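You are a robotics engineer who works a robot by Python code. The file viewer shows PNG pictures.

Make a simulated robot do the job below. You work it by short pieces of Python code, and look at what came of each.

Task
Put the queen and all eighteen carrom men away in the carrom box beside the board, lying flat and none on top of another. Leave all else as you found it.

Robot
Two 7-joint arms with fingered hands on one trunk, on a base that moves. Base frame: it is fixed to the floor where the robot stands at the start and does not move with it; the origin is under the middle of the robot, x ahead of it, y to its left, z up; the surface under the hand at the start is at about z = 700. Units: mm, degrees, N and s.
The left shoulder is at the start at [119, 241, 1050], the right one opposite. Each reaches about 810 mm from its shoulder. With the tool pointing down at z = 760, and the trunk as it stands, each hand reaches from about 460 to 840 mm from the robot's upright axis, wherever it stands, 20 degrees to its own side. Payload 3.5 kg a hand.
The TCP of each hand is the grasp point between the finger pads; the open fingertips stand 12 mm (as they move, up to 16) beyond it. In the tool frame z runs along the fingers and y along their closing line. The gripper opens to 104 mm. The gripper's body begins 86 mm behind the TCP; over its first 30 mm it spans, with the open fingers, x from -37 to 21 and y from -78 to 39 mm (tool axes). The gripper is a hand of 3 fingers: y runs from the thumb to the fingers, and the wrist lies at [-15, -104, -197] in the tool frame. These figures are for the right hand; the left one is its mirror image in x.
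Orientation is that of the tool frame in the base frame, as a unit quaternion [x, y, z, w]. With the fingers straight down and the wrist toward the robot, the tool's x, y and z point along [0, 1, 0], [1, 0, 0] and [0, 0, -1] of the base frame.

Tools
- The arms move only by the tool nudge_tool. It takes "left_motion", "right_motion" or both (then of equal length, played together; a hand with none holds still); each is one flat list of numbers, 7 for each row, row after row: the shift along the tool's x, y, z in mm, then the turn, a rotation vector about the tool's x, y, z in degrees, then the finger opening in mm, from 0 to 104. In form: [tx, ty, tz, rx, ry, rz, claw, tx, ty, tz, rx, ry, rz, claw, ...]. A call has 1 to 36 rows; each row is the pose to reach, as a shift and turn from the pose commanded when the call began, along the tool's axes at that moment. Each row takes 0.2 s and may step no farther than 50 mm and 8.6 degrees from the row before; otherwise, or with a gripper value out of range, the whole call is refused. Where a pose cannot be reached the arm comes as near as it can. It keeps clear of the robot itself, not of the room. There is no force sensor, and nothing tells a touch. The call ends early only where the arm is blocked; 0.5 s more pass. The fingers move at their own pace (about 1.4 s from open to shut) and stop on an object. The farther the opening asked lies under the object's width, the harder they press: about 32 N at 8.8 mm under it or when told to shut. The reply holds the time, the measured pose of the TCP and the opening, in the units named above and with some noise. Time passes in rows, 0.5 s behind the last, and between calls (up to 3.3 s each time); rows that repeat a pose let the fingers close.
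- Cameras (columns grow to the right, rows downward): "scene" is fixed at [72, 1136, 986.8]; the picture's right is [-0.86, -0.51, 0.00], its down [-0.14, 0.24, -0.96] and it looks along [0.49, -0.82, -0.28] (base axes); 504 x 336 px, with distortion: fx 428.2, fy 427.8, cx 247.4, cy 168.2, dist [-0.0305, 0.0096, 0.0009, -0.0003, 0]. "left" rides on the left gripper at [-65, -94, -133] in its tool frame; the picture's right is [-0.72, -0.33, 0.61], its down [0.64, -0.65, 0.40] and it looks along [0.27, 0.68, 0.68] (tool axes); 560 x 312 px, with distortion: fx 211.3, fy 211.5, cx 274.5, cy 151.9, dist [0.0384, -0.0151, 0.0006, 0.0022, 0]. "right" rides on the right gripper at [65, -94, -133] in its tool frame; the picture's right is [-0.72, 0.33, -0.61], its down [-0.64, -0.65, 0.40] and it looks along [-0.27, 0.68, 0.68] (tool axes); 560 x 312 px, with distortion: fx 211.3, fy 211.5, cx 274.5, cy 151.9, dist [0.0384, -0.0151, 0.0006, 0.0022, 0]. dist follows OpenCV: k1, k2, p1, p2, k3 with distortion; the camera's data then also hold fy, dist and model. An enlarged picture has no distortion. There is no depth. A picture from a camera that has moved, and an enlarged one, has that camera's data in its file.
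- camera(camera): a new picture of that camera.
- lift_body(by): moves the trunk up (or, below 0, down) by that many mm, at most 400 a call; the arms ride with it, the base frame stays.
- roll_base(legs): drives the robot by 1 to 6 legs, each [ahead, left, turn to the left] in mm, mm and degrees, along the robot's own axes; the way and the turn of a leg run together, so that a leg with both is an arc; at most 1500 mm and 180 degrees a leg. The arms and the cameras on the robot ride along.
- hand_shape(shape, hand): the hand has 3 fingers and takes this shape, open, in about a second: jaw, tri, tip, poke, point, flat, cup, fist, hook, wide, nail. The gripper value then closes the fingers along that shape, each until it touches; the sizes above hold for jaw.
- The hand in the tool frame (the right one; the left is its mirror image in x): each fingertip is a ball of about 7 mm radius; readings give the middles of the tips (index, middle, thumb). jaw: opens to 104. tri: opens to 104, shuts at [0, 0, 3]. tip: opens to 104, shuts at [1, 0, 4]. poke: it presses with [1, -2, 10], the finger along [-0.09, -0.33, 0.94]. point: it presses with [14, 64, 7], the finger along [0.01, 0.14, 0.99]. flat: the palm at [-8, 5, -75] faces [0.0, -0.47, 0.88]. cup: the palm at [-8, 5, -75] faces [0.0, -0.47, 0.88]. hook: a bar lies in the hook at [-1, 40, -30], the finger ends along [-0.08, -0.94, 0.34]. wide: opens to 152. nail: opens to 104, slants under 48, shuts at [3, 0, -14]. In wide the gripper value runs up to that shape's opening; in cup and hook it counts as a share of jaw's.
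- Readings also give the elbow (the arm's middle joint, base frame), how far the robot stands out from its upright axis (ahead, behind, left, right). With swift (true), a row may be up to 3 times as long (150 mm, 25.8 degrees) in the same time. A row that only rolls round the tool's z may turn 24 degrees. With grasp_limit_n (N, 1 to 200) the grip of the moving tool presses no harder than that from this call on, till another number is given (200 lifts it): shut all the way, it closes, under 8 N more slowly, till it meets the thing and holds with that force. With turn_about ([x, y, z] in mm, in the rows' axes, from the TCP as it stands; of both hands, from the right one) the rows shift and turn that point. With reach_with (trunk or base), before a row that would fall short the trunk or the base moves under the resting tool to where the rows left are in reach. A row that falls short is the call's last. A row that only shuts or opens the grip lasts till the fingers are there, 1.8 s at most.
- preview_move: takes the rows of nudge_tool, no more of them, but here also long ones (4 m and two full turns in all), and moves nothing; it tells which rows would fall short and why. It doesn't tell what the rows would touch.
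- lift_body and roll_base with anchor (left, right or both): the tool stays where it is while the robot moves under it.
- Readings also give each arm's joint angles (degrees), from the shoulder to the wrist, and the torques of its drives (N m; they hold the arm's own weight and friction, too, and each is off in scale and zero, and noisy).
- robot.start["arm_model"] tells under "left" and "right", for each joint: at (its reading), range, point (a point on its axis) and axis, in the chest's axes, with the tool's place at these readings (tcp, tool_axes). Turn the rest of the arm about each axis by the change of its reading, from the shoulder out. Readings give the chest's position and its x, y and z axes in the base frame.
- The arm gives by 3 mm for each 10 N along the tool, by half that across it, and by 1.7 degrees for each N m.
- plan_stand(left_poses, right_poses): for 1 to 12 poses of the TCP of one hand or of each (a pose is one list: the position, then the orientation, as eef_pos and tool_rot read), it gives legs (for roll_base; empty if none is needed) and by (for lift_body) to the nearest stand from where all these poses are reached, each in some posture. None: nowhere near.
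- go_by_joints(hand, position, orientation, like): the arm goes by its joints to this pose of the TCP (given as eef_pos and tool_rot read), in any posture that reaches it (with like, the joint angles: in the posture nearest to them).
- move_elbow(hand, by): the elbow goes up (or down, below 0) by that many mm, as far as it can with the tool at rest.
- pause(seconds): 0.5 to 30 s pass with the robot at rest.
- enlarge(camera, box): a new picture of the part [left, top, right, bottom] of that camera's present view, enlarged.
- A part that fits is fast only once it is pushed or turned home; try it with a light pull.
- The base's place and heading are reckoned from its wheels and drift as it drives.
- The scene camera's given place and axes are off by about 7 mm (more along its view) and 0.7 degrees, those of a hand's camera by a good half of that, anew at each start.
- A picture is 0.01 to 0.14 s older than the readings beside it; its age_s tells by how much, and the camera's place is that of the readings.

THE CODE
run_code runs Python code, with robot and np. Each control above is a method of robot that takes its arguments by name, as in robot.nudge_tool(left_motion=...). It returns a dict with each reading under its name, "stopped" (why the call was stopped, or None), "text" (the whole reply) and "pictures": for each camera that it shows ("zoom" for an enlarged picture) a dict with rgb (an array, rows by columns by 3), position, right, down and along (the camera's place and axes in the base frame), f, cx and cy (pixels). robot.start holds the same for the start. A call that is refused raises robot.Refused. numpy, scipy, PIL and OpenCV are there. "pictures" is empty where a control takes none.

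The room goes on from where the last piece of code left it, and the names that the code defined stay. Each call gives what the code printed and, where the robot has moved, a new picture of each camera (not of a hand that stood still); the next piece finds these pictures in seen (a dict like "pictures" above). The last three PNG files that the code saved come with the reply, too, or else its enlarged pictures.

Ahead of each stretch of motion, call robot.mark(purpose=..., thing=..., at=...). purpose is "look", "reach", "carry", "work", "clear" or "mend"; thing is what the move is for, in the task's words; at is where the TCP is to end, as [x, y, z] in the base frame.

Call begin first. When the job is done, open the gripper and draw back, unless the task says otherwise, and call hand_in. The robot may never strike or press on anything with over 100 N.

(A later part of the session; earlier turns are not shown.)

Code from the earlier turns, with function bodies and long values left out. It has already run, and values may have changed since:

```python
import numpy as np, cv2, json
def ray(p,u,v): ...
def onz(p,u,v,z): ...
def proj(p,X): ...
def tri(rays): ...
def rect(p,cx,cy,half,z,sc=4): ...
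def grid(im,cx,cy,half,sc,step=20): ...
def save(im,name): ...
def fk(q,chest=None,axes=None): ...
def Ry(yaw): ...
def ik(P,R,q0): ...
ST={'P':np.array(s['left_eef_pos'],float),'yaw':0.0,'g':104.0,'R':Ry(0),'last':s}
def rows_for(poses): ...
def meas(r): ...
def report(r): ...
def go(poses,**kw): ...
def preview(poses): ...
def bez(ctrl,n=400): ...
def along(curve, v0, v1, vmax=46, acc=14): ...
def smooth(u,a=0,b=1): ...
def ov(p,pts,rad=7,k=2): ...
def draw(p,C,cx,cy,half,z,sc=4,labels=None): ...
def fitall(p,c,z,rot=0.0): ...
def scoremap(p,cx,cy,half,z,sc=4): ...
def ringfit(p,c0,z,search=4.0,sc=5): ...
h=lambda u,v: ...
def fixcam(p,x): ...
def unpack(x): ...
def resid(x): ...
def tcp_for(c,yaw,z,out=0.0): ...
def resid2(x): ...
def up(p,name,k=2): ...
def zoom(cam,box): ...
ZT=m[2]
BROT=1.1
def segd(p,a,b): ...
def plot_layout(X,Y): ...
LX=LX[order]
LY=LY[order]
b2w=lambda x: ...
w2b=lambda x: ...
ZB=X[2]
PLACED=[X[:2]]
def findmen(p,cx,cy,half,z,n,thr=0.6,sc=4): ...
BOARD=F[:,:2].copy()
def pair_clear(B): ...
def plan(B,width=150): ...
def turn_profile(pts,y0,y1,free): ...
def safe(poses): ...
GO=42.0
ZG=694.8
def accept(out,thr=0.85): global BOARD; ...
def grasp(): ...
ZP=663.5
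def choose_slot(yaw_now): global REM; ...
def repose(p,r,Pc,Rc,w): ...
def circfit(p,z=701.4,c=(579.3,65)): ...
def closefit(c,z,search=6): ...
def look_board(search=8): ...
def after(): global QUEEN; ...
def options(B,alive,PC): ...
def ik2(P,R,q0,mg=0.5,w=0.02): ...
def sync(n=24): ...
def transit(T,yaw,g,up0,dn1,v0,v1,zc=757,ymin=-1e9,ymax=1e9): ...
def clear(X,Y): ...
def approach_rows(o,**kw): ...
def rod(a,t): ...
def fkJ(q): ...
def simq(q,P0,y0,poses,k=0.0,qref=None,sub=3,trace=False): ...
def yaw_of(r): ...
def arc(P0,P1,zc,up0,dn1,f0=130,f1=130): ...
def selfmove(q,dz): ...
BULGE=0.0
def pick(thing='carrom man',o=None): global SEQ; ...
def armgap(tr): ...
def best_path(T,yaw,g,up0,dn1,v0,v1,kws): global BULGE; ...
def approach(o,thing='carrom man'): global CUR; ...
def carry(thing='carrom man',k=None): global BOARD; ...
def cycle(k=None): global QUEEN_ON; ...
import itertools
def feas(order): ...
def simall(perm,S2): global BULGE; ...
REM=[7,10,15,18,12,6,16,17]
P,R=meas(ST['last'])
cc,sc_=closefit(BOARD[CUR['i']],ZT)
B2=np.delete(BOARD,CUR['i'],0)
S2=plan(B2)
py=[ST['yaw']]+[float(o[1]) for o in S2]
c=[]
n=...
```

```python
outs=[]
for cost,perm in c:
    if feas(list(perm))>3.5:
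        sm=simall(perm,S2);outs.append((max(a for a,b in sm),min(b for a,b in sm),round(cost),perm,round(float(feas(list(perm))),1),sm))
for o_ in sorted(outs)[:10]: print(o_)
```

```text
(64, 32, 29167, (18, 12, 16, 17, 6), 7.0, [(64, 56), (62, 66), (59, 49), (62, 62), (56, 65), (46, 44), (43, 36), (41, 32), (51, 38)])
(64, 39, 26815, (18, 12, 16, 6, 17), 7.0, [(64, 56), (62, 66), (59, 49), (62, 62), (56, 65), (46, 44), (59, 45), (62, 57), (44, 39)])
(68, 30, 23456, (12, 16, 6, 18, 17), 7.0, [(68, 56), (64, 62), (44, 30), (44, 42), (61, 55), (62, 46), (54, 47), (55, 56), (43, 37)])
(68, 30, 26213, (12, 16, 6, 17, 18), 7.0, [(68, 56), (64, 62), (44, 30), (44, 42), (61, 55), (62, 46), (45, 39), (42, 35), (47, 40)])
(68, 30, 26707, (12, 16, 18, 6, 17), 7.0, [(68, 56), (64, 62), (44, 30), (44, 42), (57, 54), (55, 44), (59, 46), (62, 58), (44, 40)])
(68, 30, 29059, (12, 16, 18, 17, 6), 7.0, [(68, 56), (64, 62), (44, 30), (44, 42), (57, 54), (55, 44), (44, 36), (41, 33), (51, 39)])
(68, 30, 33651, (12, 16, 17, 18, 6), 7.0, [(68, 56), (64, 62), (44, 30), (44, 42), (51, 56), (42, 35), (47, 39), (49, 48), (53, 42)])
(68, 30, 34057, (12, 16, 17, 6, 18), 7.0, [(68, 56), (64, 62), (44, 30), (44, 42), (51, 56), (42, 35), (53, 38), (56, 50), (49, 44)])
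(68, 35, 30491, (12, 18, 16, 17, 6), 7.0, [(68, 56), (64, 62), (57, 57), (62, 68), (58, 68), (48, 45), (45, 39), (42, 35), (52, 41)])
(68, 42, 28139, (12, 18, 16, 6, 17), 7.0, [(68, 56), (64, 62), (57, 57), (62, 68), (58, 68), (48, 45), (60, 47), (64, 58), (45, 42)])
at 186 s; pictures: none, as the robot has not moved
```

```python
REM=[18,12,16,6,17]
r=carry('queen',18);QUEEN_ON=False;up(zoom('scene',[160,200,380,330]),'c.png')
cc,sc_=closefit(PLACED[-1],ZB,5);print(cc,sc_);PLACED[-1]=cc
S2=plan(BOARD);print(BOARD);print([(o[0],float(o[1]),round(float(o[2]),1),float(o[3])) for o in S2])
PC=pair_clear(BOARD);print([(o[0],float(o[1]),round(float(o[2]),1),float(o[3])) for o in options(BOARD,tuple(range(4)),PC)])
```

```text
slot 12 [288.9 623.8] 10.5 margin 6.6 free [18, 12, 6]
20 rows bulge 90 {} gap 7.4 arm gap 57 max q2,q4 [ 63. 133.] min q6 -98.0 every row is in reach
t 190.8 stop None cmd [274.  551.1 663.5] 26.24226565271583 meas [273.7 550.7 662.8] roterr [0.2 0.1 0.2] open 42.1 tips [[-0.3, 28.1, -14.3], [9.0, -2.7, -50.1], [-0.3, -29.5, -14.7]] q [-38.5, 27.7, 49.2, 120.4, 47.5, -51.8, 7.9] elb [-79.9, 399.9, 887.1]
placed [273.1 547.5] off [-0.9 -1.1] 1.16 n 15
[272.9 547.4] 1.2986677885055542
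[[600.2  30.4]
 [559.7  28. ]
 [614.7   4.1]
 [581.7   6.9]]
[(2, 28.0, -2.8, -1.0), (0, -38.0, 6.1, 0.0), (1, 16.0, 6.2, 0.0), (3, 0.0, 30.0, 0.0)]
[(0, -24.0, -2.6, 1.0), (1, 28.0, -3.8, 1.0), (2, 28.0, -2.8, -1.0)]
at 191 s; pictures: scene, left, b.png, c.png
```

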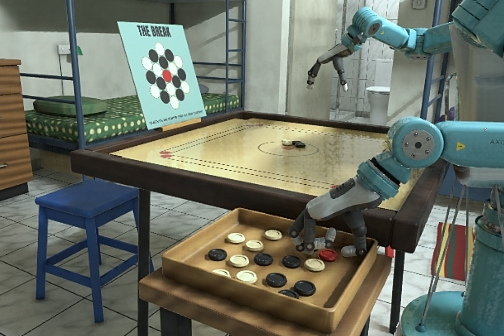

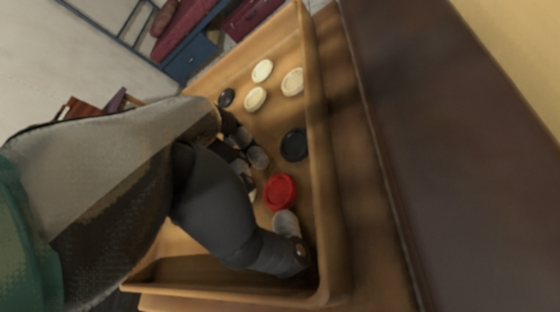

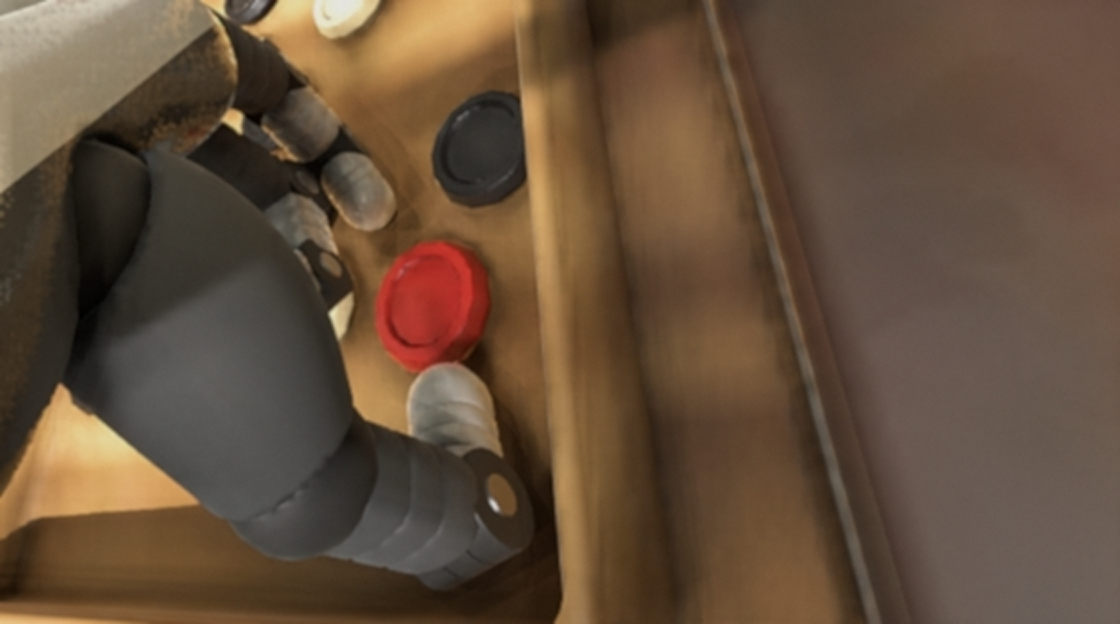

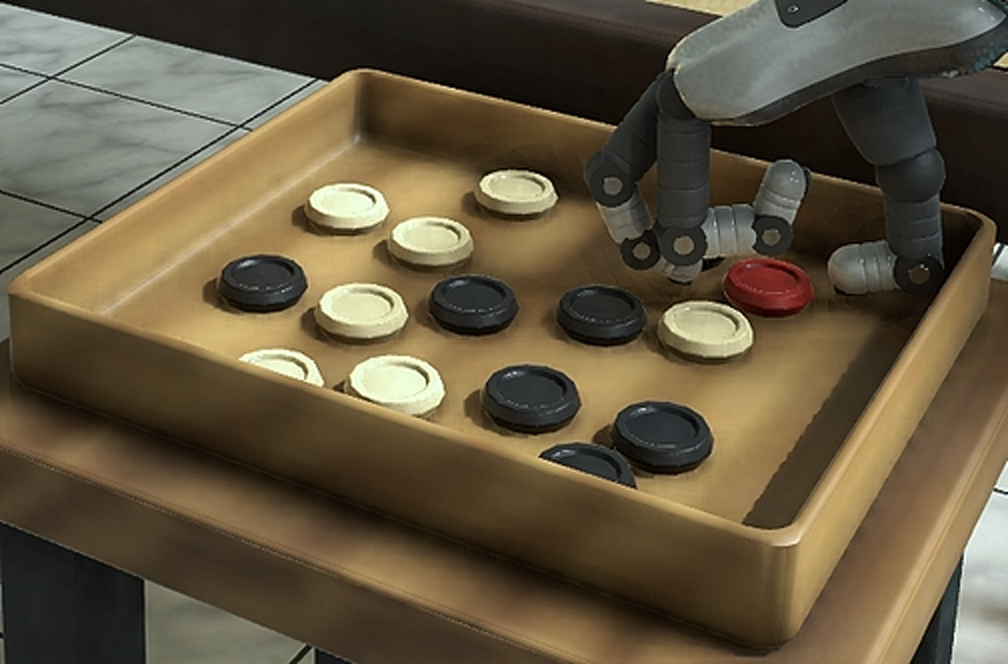

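```python
B2=BOARD.copy();S2=[(1,28.0,-3.8,1.0,0),(0,-4.0,0,0,0),(3,-46.0,0,0,0),(2,10.0,0,0,0)]
def sim_from_box(perm,S2):
    global BULGE
    keep=dict(ST);q=ST['last']['left_joint angles'];out=[]
    for o,k in zip(S2,perm):
        for T,y,dn,v0,v1 in [(tcp_for(B2[o[0]],o[1],ZG),o[1],20,5,1.5),(np.r_[b2w(LX[k]),ZP],LY[k]+BROT,16,2.5,1)]:
            for BULGE in (0,60,120):
                ps=transit(T,y,0,14,dn,v0,v1);tr=simq(q,ST['P'],ST['yaw'],ps,0.01,sub=2,trace=True)
                if tr[:,3].max()<136: break
            q=tr[-1,:7];ST.update(P=T,yaw=y);out.append((int(tr[:,1].max()),int(armgap(tr))))
    ST.update(keep);BULGE=0;return out
print(sim_from_box([12,16,6,17],S2))
pick(o=S2[0])
```

```text
[(63, 54), (60, 46), (68, 64), (49, 44), (50, 56), (66, 58), (61, 50), (46, 44)]
next [559.7  28. ] [28.0, -3.8, 1.0] hard left 1
19 rows bulge 90 {} gap 7.4 arm gap 53 max q2,q4 [ 60. 135.] min q6 -114.0 every row is in reach
t 194.9 stop None cmd [554.8  39.4 716. ] 28.0 meas [554.5  38.6 716.1] roterr [ 0.  0. -0.] open 42.4 tips [[-0.3, 28.1, -14.3], [8.9, -4.2, -46.9], [-0.3, -29.5, -14.7]] q [54.1, 2.4, -54.1, 95.2, -5.0, -109.1, 75.4] elb [317.9, 229.8, 823.3]
hover fit [ 0.7 -0.9  1.2] close [-2.1 -3.9] 1.23 view shift [ 0.5 -0.9]
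t 197.7 stop None cmd [558.1  27.8 694.8] 28.0 meas [557.   28.1 696.5] roterr [ 0.  0. -0.] open 25.4 tips [[-2.4, 17.8, -13.6], [9.5, -3.1, -49.3], [-2.0, -21.9, -14.8]] q [53.2, 0.7, -55.1, 90.6, -6.4, -105.4, 76.7] elb [313.4, 219.6, 822.3]
tip gap 39.7 mid [ -2.2  -2.  -14.2] man in tool [ -3.9  -0.3 -12.9] 0.85
[[2.5, -2.9, 1.2], [0.1, -0.5, 0.9], [2.3, -3.3, 1.3], [-1.5, -2.1, 1.1]]
at 198 s; pictures: scene, left, b.png, a.png
```

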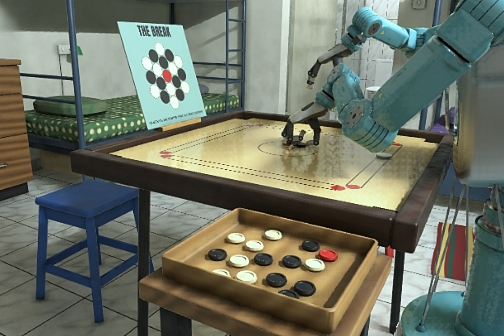

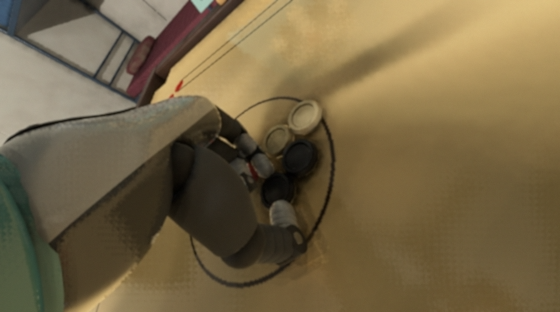

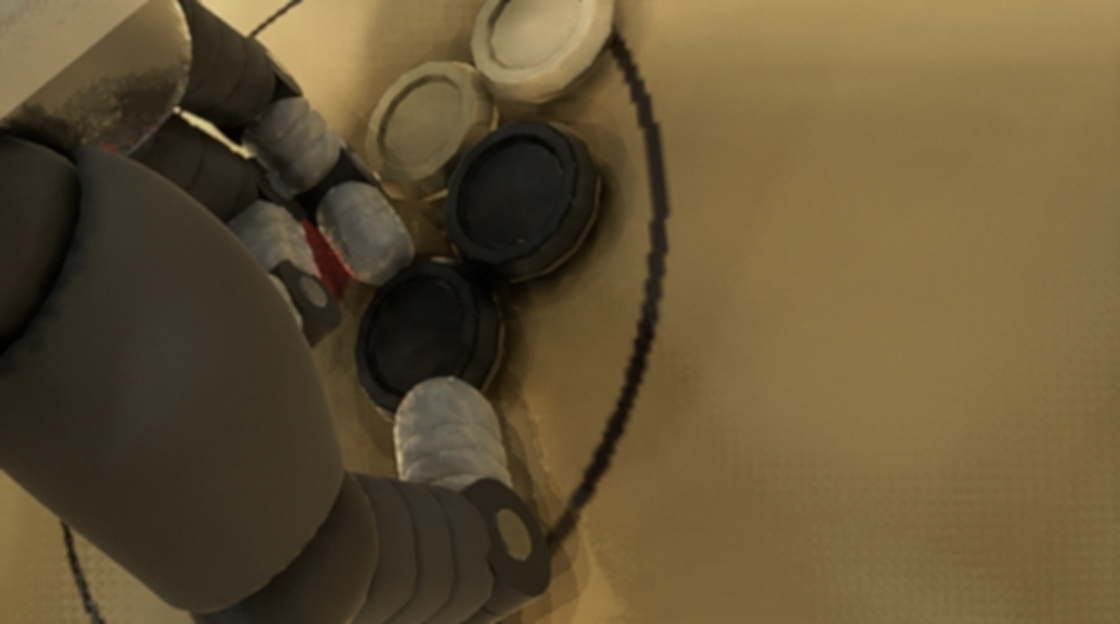

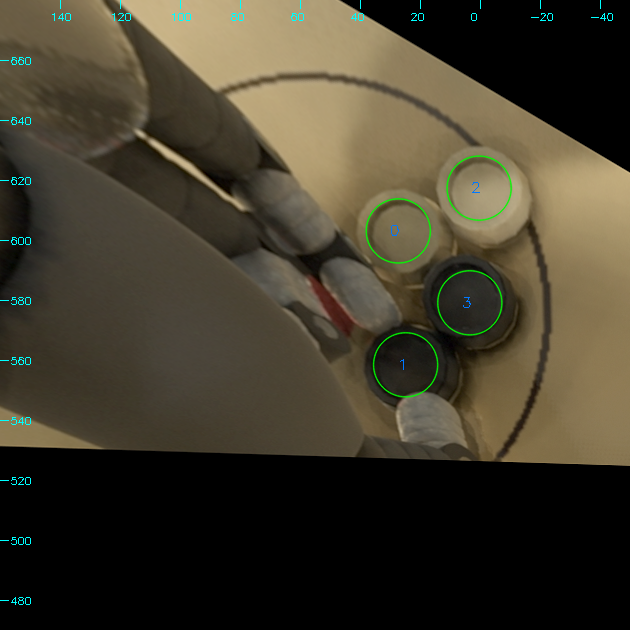

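```python
cycle(12)
```

```text
slot 12 [288.9 623.8] 10.5 margin 6.6 free [12, 6]
22 rows bulge 120 {} gap 22.2 arm gap 56 max q2,q4 [ 62. 119.] min q6 -111.0 every row is in reach
t 203.5 stop None cmd [289.6 627.  663.5] 10.481817048549228 meas [289.1 627.1 664.7] roterr [-0.1 -0.1 -0.3] open 42.4 tips [[-1.5, 28.6, -12.6], [9.2, -3.8, -48.1], [-0.2, -29.0, -14.4]] q [-30.3, 38.2, 53.9, 95.7, 74.7, -55.1, -30.4] elb [-32.6, 444.8, 882.4]
placed [289.6 625.9] off [0.7 2.1] 1.17 n 16
check [289.4 625.3] 1.2
next [579.1   3.4] [-46.0, 4.6, 0.0] hard left 0
21 rows bulge 60 {'ymax': 330} gap 22.2 arm gap 61 max q2,q4 [ 63. 130.] min q6 -90.0 every row is in reach
t 208.0 stop None cmd [581.4   4.3 716. ] -46.0 meas [581.2   6.3 715.4] roterr [ 0.3 -0.1  0. ] open 42.4 tips [[-1.5, 28.6, -12.6], [10.1, -4.3, -46.9], [-0.2, -29.0, -14.4]] q [59.7, 14.1, -50.3, 90.9, 38.6, -71.7, 6.1] elb [341.1, 292.5, 846.0]
hover fit [-0.7  1.5  1. ] close [-0.8  1.8] 1.16 view shift [-0.7  1.5]
t 210.4 stop None cmd [580.9   5.5 694.8] -46.0 meas [581.7   5.2 696.3] roterr [ 0.3 -0.   0. ] open 25.2 tips [[-1.6, 19.3, -14.0], [8.8, -3.6, -50.0], [-2.0, -21.4, -15.2]] q [58.1, 13.9, -50.9, 88.8, 37.5, -68.7, 5.1] elb [331.7, 291.0, 840.0]
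tip gap 40.7 mid [ -1.8  -1.  -14.6] man in tool [ -1.   -2.3 -13.1] 0.93
scene fit 0 1.28; scene fit 1 0.99; [[-0.7, -0.2, 1.3], [-2.3, 3.2, 1.0], [0.5, 1.5, 1.0]]
at 210 s; pictures: scene, left, c.png, b.png, a.png
```

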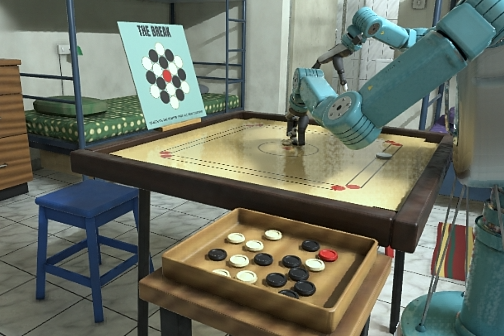

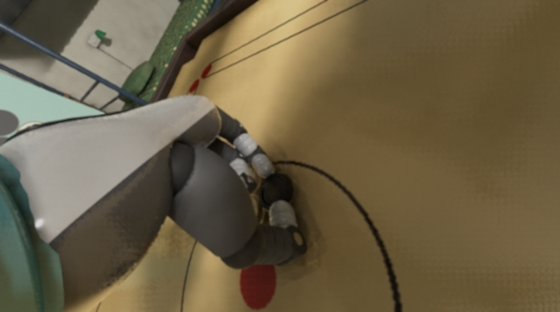

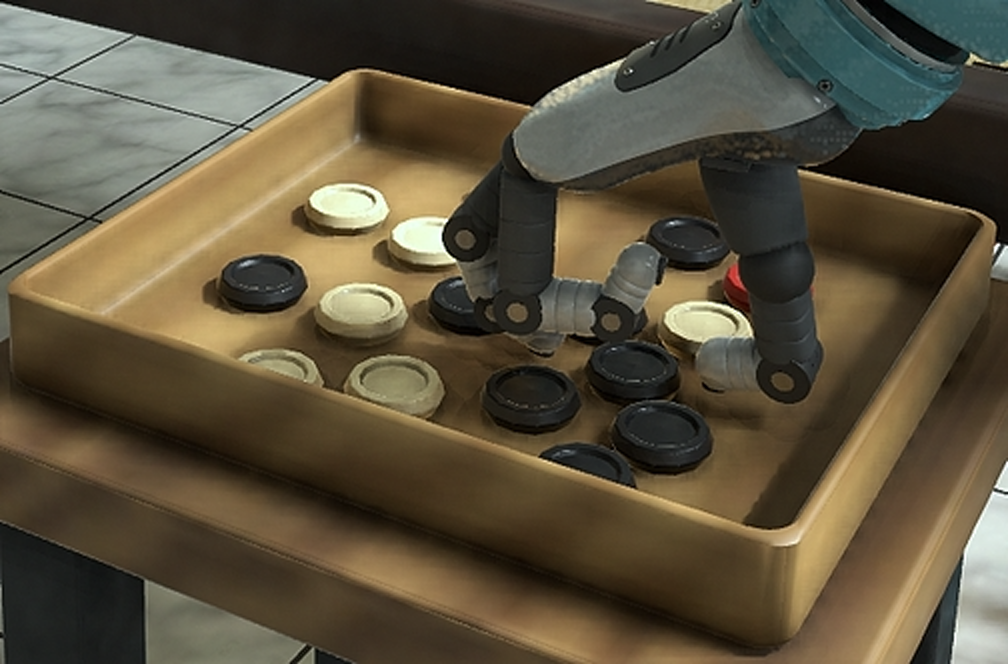

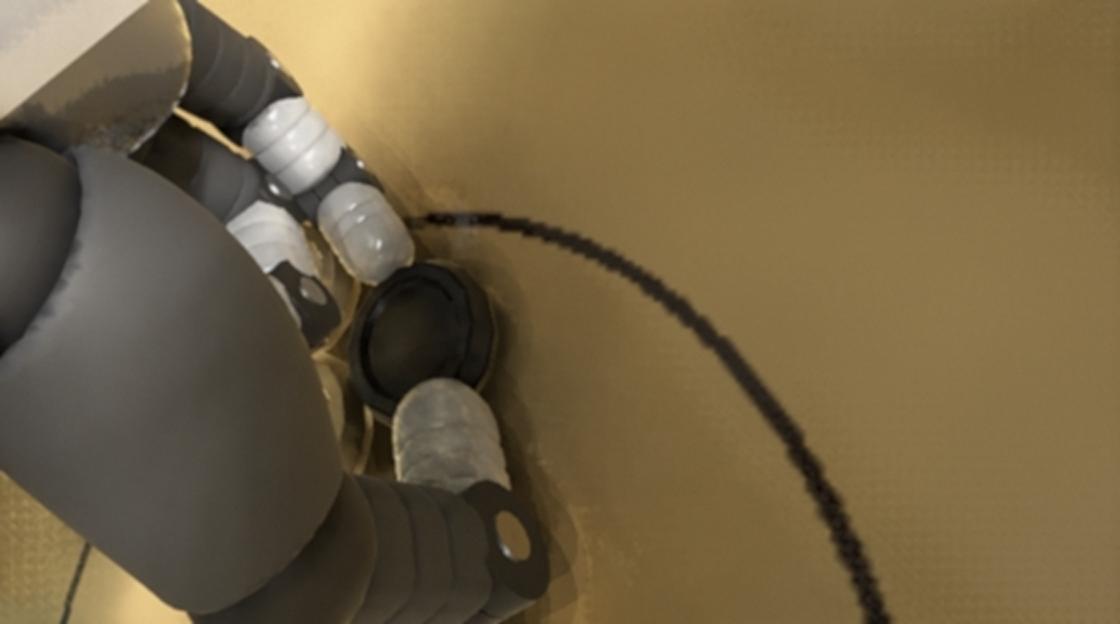

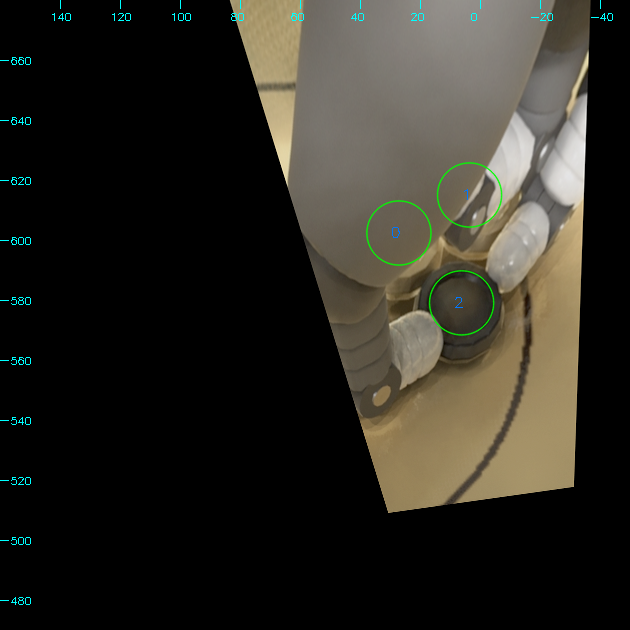

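```python
k0=choose_slot(ST['yaw']);B2=np.delete(BOARD,CUR['i'],0);S2=plan(B2);print([(o[0],float(o[1]),round(float(o[2]),1),float(o[3])) for o in S2])
print([(k,b2w(LX[k]).round(),round(LY[k])) for k in REM])
Pb=np.array([w2b(p) for p in PLACED]);py=[ST['yaw']]+[float(o[1]) for o in S2];py[-1]=14
for perm in itertools.permutations(REM): print(perm,round(feas(list(perm)),1),simall(perm,S2))
save(plot_layout(np.vstack([Pb,LX[REM]]),np.r_[np.zeros(len(PLACED)),LY[REM]]),'a.png')
```

```text
slot 6 [348.5 562.4] -5.0 margin 7.0 free [16, 6]
[(0, 6.0, 6.2, 0.0), (1, 0.0, 30.0, 0.0)]
[(16, array([238., 630.]), 85), (6, array([348., 562.]), -6), (17, array([246., 574.]), 69)]
(16, 6, 17) 7.0 [(62, 70), (49, 45), (64, 46), (65, 53), (47, 47)]
(16, 17, 6) 7.0 [(62, 70), (49, 45), (48, 49), (44, 43), (53, 32)]
(6, 16, 17) 7.0 [(79, 68), (65, 54), (45, 37), (40, 27), (40, 33)]
(6, 17, 16) -5.3 [(79, 68), (65, 54), (49, 50), (45, 44), (37, 19)]
(17, 16, 6) -5.3 [(64, 70), (54, 59), (45, 37), (40, 27), (53, 32)]
(17, 6, 16) -5.3 [(64, 70), (54, 59), (65, 47), (66, 55), (44, 34)]
at 210 s; pictures: a.png
```

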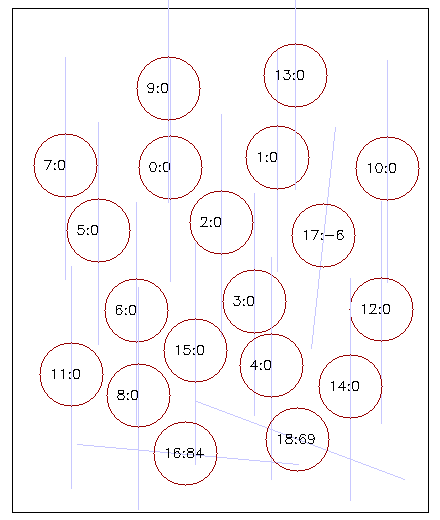

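```python
REM=[16,17,6]
cycle(16)
```

```text
slot 6 [348.5 562.4] -5.0 margin 7.0 free [16, 6]
24 rows bulge 90 {} gap 7.7 arm gap 66 max q2,q4 [ 61. 133.] min q6 -97.0 every row is in reach
t 216.3 stop None cmd [236.4 630.3 663.5] 85.90708524919776 meas [237.6 630.3 662.4] roterr [0.1 0.1 0.2] open 42.0 tips [[-1.2, 27.9, -12.6], [9.2, -2.7, -49.6], [-0.8, -30.0, -15.4]] q [-29.8, 32.1, 45.9, 116.1, 16.0, -79.2, 70.3] elb [-40.9, 417.9, 864.8]
placed [237.8 626.5] off [ 0.1 -3.1] 1.19 n 17
check [238.1 626.2] 1.2
next [602.3  27. ] [6.0, 6.2, 0.0] hard left 0
22 rows bulge 90 {} gap 7.7 arm gap 59 max q2,q4 [ 56. 130.] min q6 -110.0 every row is in reach
t 221.2 stop None cmd [603.1  29.4 716. ] 6.0 meas [602.7  30.3 716.7] roterr [-0.2 -0.  -0.1] open 41.9 tips [[-2.7, 28.0, -12.6], [10.2, -3.6, -47.3], [-0.8, -30.0, -15.4]] q [60.8, 7.8, -55.5, 90.0, 8.9, -90.9, 59.7] elb [342.3, 258.5, 844.2]
hover fit [-1.3 -0.7  1.1] close [-1.2 -0.8] 1.18 view shift [-0.5 -2.4]
t 223.8 stop None cmd [602.2  28.9 694.8] 6.0 meas [602.6  29.3 695.9] roterr [-0.2 -0.   0. ] open 25.6 tips [[-2.8, 18.3, -14.1], [8.8, -4.0, -51.9], [-1.9, -22.9, -15.5]] q [59.1, 7.6, -56.3, 87.8, 7.4, -87.7, 60.3] elb [333.4, 256.1, 839.4]
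tip gap 41.2 mid [ -2.3  -2.3 -14.8] man in tool [ -1.2  -0.7 -13.5] 0.89
[[0.3, 1.5, 0.9], [2.1, -0.3, 1.3]]
at 224 s; pictures: scene, left, c.png, b.png, a.png
```

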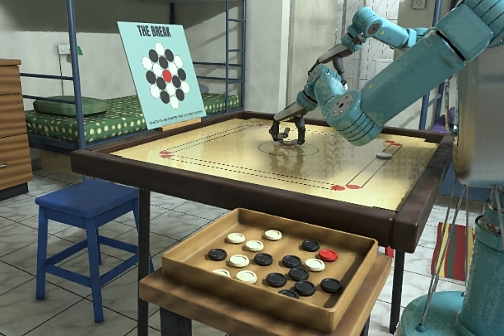

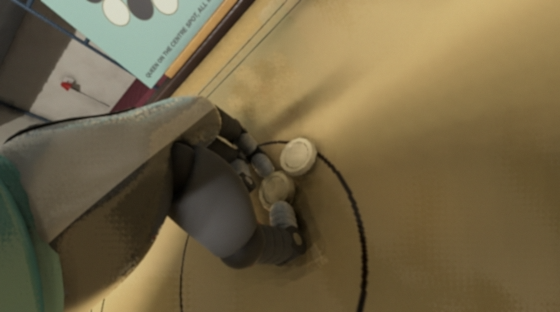

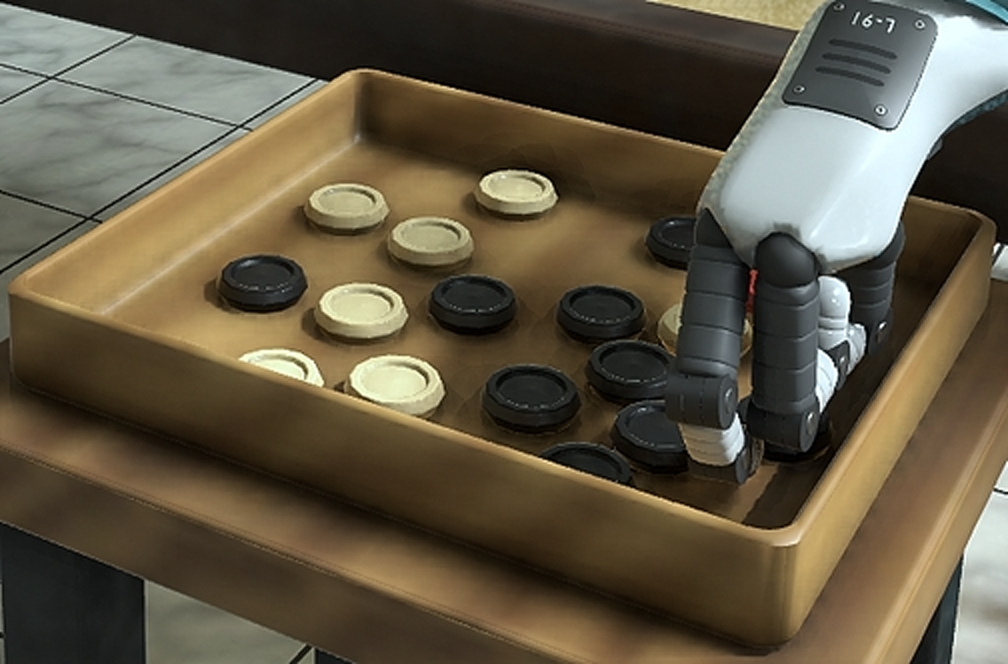

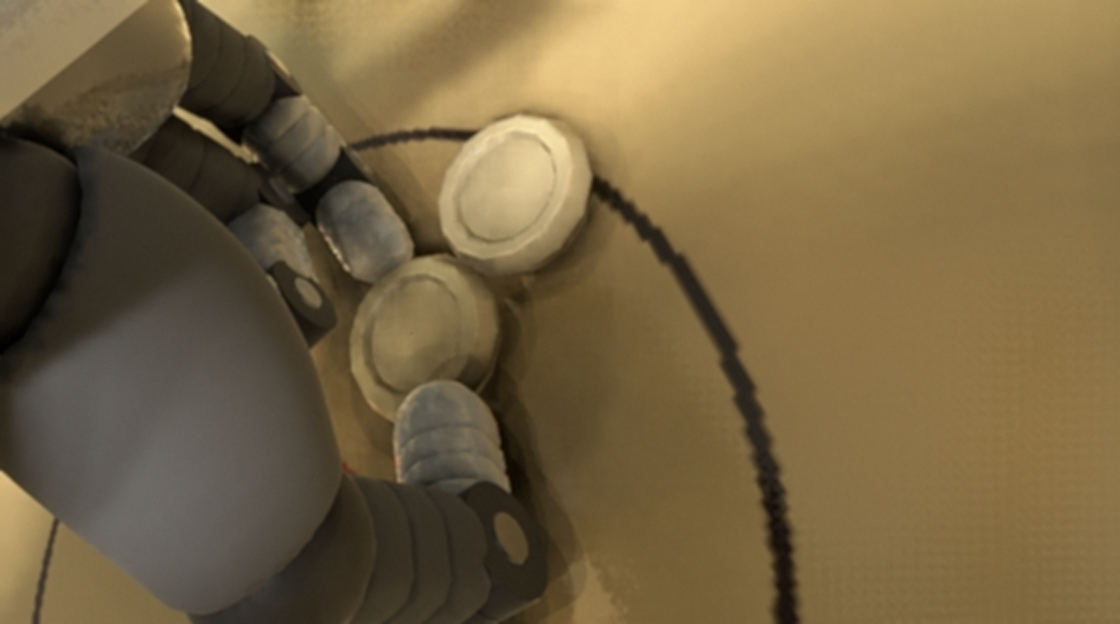

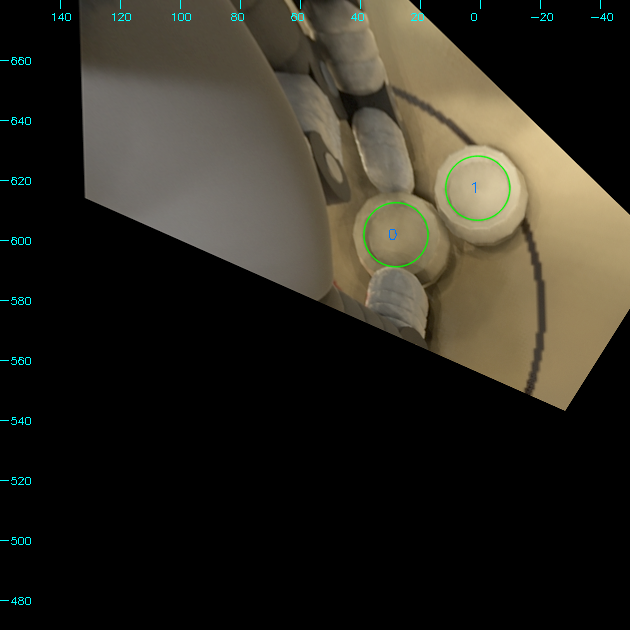

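```python
cycle(17)
```

```text
slot 6 [348.5 562.4] -5.0 margin 7.0 free [17, 6]
22 rows bulge 120 {} gap 6.0 arm gap 68 max q2,q4 [ 61. 135.] min q6 -101.0 every row is in reach
t 229.3 stop None cmd [245.9 576.6 663.5] 68.91929532456246 meas [248.7 578.5 664.4] roterr [-0.1  0.  -0. ] open 42.7 tips [[-0.8, 28.2, -13.5], [9.5, -4.0, -48.9], [-0.8, -28.8, -15.1]] q [-37.3, 29.4, 43.7, 125.0, 17.8, -70.1, 62.8] elb [-73.1, 405.7, 883.5]
placed [248.  576.3] off [0.9 1.7] 1.25 n 18
check [248.1 575.9] 1.25
next [617.3   0.7] [0.0, 30.0, 0.0] hard left 0
22 rows bulge 120 {} gap 6.0 arm gap 70 max q2,q4 [ 62. 135.] min q6 -101.0 every row is in reach
t 234.2 stop None cmd [618.3   3.  716. ] 0.0 meas [618.8   2.1 717.3] roterr [ 0.1 -0.1  0.3] open 42.8 tips [[-0.8, 28.2, -13.5], [9.0, -4.3, -47.4], [-0.8, -28.8, -15.1]] q [63.7, 4.0, -56.3, 82.6, 10.8, -85.4, 55.0] elb [356.0, 236.3, 854.1]
hover fit [-1.5 -0.5  1. ] close [-1.4 -0.4] 1.06 view shift [-1.5 -0.5]
t 236.7 stop None cmd [617.3   2.7 694.8] 0.0 meas [618.3   3.6 698. ] roterr [ 0.  -0.2  0.3] open 24.5 tips [[-2.0, 18.0, -12.6], [8.7, -2.9, -52.1], [-2.6, -21.5, -14.8]] q [61.9, 4.1, -57.0, 80.8, 9.5, -82.4, 55.5] elb [346.4, 235.8, 849.3]
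tip gap 39.6 mid [ -2.3  -1.8 -13.7] man in tool [ -4.2  -2.3 -11.4] 0.89
[[-0.5, -1.1, 1.0]]
at 237 s; pictures: scene, left, c.png, b.png, a.png
```

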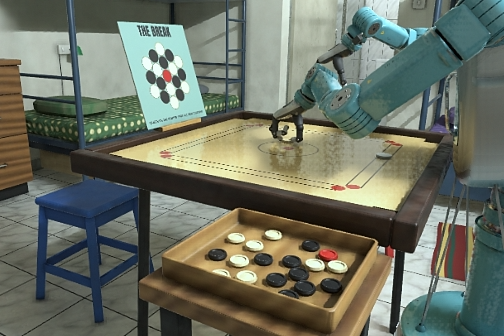

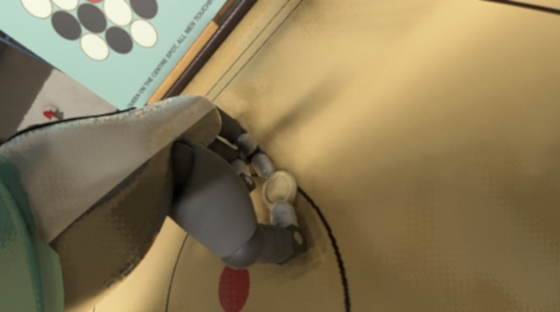

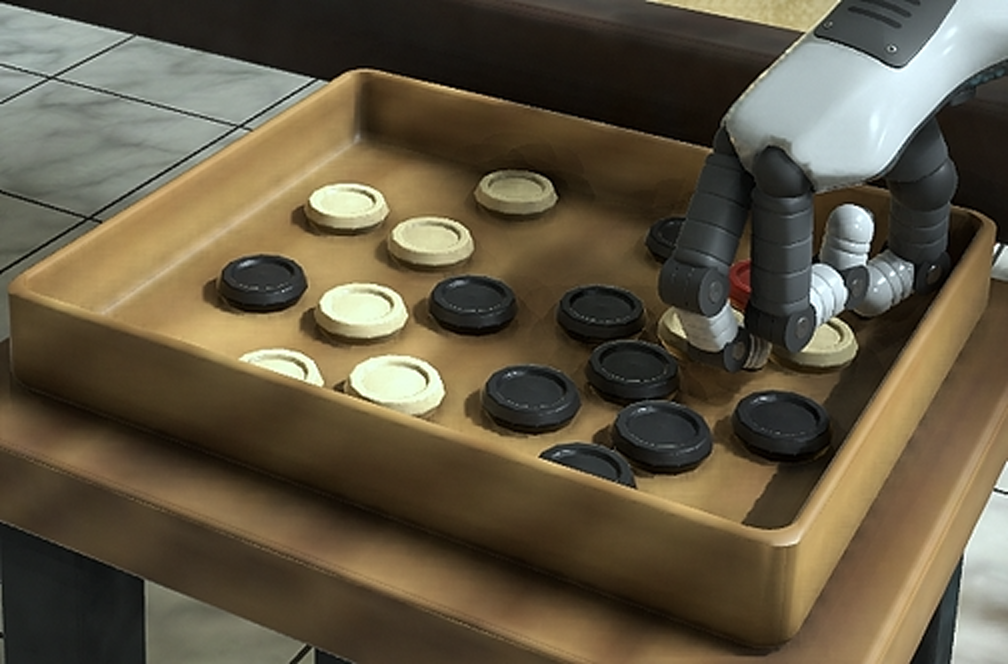

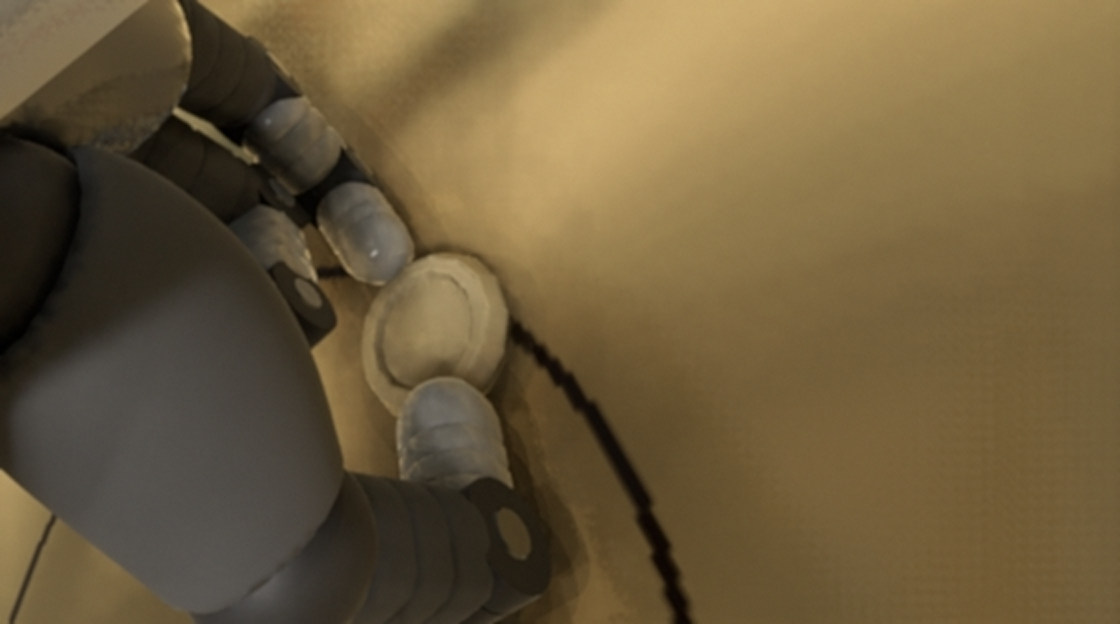

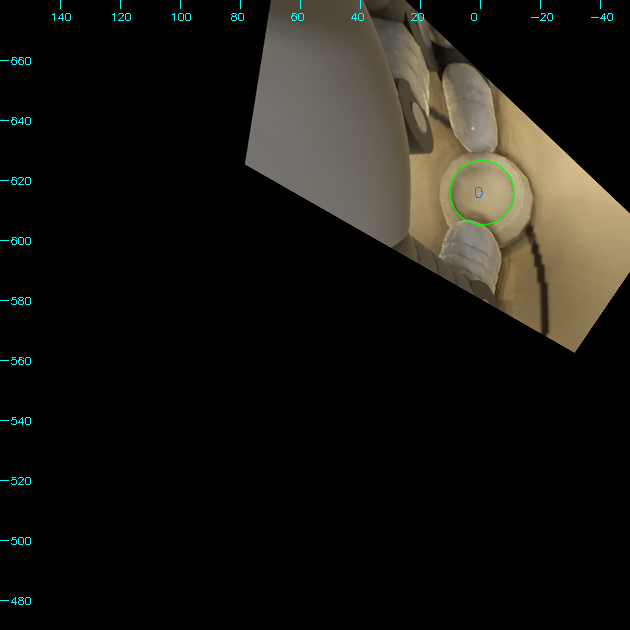

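```python
up(zoom('scene',[266,124,308,152]),'a.png')
Pb=np.array([w2b(p) for p in PLACED])
def marg(x,y):
    mm,fm,w=clear(np.vstack([Pb,x]),np.r_[np.zeros(18),y]);return min(mm[-18:].min(),fm[-18:].min(),w.reshape(4,19,2)[:,18].min())
for y in (-10,0,10,20,30,40,50,60,70,80):
    bestm=max((marg(np.array([a,b]),y),a,b) for a in range(-100,101,3) for b in range(-84,85,3))
    xb=np.array(bestm[1:],float);T=np.r_[b2w(xb),ZP];res_=[]
    for BULGE in (0,60,120):
        ps=transit(T,y+BROT,0,14,16,2.5,1);tr=simq(ST['last']['left_joint angles'],ST['P'],ST['yaw'],ps,0.01,trace=True);res_.append(int(tr[:,1].max()))
    BULGE=0;print(y,round(bestm[0],1),b2w(xb),res_)
```

```text
-10 6.9 [350.  563.3] [118, 118, 110]
0 5.2 [359.  560.5] [117, 115, 114]
10 0.3 [365.  560.6] [76, 75, 82]
20 -1.6 [393.  666.1] [77, 80, 81]
30 0.2 [343.6 584.2] [75, 74, 76]
40 -0.7 [349.6 584.3] [69, 68, 72]
50 -1.0 [355.6 581.4] [65, 66, 67]
60 0.5 [355.7 575.4] [60, 62, 64]
70 -0.6 [358.9 569.4] [56, 58, 59]
80 -3.0 [364.9 569.6] [54, 53, 55]
at 237 s; pictures: a.png
```

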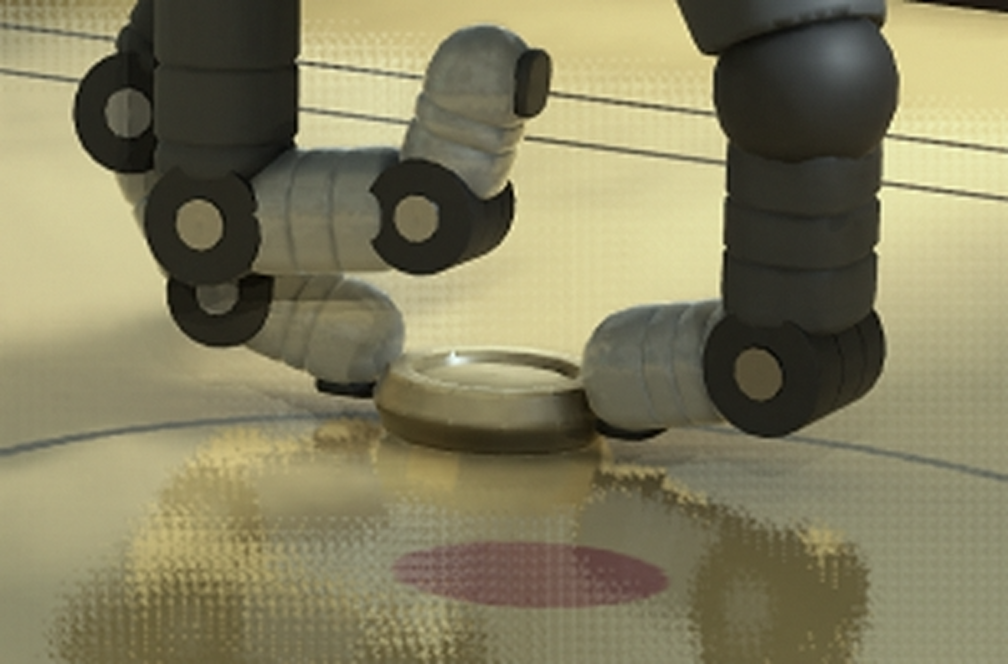

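```python
robot.mark(purpose='carry',thing='carrom man',at=[349,564,664])
P0=ST['P'].copy();r=go([(P0+[0,0,dz],0,0) for dz in (5,13,21,27)])
up(zoom('scene',[266,115,308,143]),'a.png');up(zoom('left',[220,130,360,260]),'b.png')
k=choose_slot(0);q0=np.array(r['left_joint angles'])
for dz in (0,-20,-30,-40,-50):
    q=selfmove(q0,dz) if dz else q0
    ps=transit(np.r_[b2w(LX[k]),ZP],LY[k]+BROT,0,2,16,2.5,1);tr=simq(q,ST['P'],ST['yaw'],ps,0.01,trace=True)
    print(dz,fkJ(q)[3],tr[:,1].max().round(),round(armgap(tr)))
```

```text
t 237.9 stop None cmd [617.3   2.7 721.8] 0.0 meas [616.2   3.2 721.7] roterr [ 0.1 -0.1  0.3] open 24.7 tips [[-3.4, 18.0, -14.1], [8.6, -4.0, -57.3], [-1.9, -21.9, -14.4]] q [64.2, 4.8, -56.8, 83.9, 11.7, -86.3, 55.6] elb [356.0, 241.5, 860.1]
slot 6 [348.5 562.4] -5.0 margin 7.0 free [6]
0 [354.8 241.4 858.9] 118.0 71
-20 [335.4 219.7 838.1] 57.0 42
-30 [323.6 204.4 828.6] 45.0 19
-40 [305.9 178.7 818.8] 34.0 -8
-50 [286.6 146.7 814.7] 27.0 -24
at 238 s; pictures: scene, left, a.png, b.png
```

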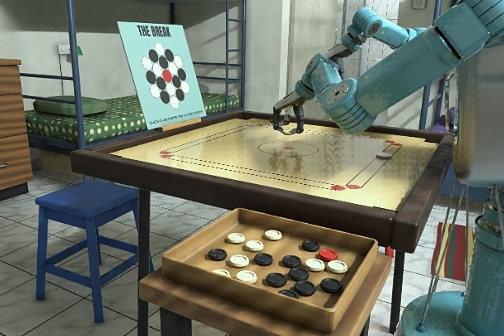

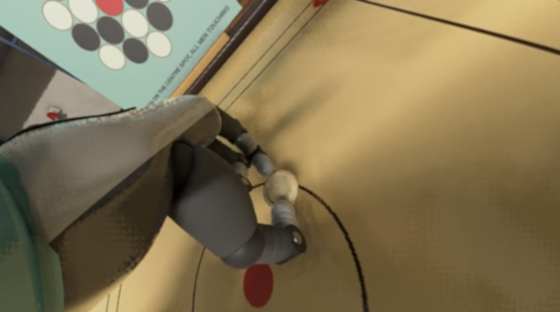

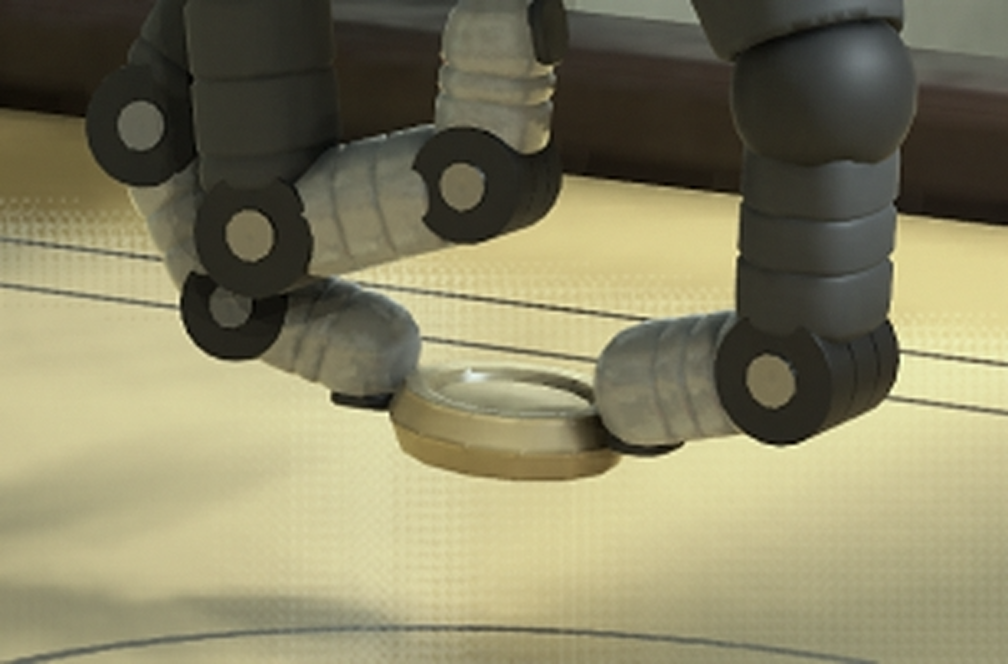

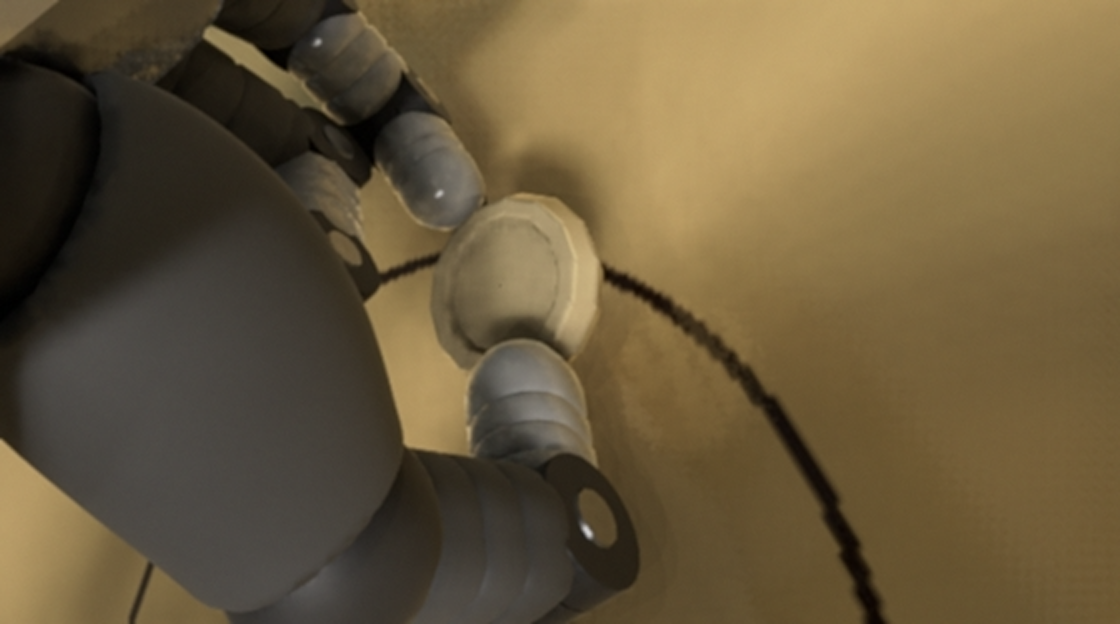

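```python
r=robot.move_elbow(hand='left',by=-22);ST['last']=r;report(r)
Pm,Rm_=sync();ST['P']=Pm;ST['R']=Rm_
ft=np.array(r['left_fingertips']);assert np.linalg.norm(ft[0]-ft[2])>36
ZP=665.0;k=6;yaw=float(LY[k]+BROT);c=b2w(LX[k]);mid=(ft[0]+ft[2])/2
T=np.r_[c,ZP]-Ry(yaw)@np.array([(mid[0]+CUR['rel'][0])/2,0.6*mid[1],0])
poses=best_path(T,yaw,0,2,16,3,1.0,({},))+[(T,yaw,GO)]
robot.mark(purpose='carry',thing='carrom man',at=[float(x) for x in T])
r=go(poses)
up(zoom('left',[200,100,440,290]),'b.png');up(zoom('scene',[160,200,380,330]),'c.png')
cc,sc_=closefit(c,ZB,8);print(cc,cc-c,sc_);PLACED.append(cc)
```

```text
t 238.7 stop None cmd [617.3   2.7 721.8] 0.0 meas [616.6   4.  723.6] roterr [ 0.   0.  -0.3] open 24.7 tips [[-3.4, 18.0, -14.1], [8.6, -4.0, -57.3], [-1.9, -21.9, -14.4]] q [58.9, 0.8, -48.5, 83.9, 5.0, -87.0, 47.9] elb [337.5, 222.8, 842.4]
commanded [617.7   3.1 721.8] was [617.3   2.7 721.8] rot [-0.1 -0.  -0. ] rms 0.5479809049351481
19 rows bulge 0 {} gap 30.5 arm gap 44 max q2,q4 [ 60. 134.] min q6 -97.0 every row is in reach
t 243.5 stop None cmd [350.  565.7 665. ] -5.018128997405535 meas [352.1 566.2 665.5] roterr [ 0.2  0.2 -0.2] open 42.1 tips [[-0.6, 28.2, -13.6], [8.9, -4.1, -49.1], [-1.0, -28.8, -15.2]] q [-27.7, 45.7, 43.4, 100.0, 77.0, -54.0, -32.2] elb [-2.0, 469.0, 892.5]
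[350.7 560.5] [ 2.2 -1.9] 1.3842252492904663
at 244 s; pictures: scene, left, b.png, c.png
```

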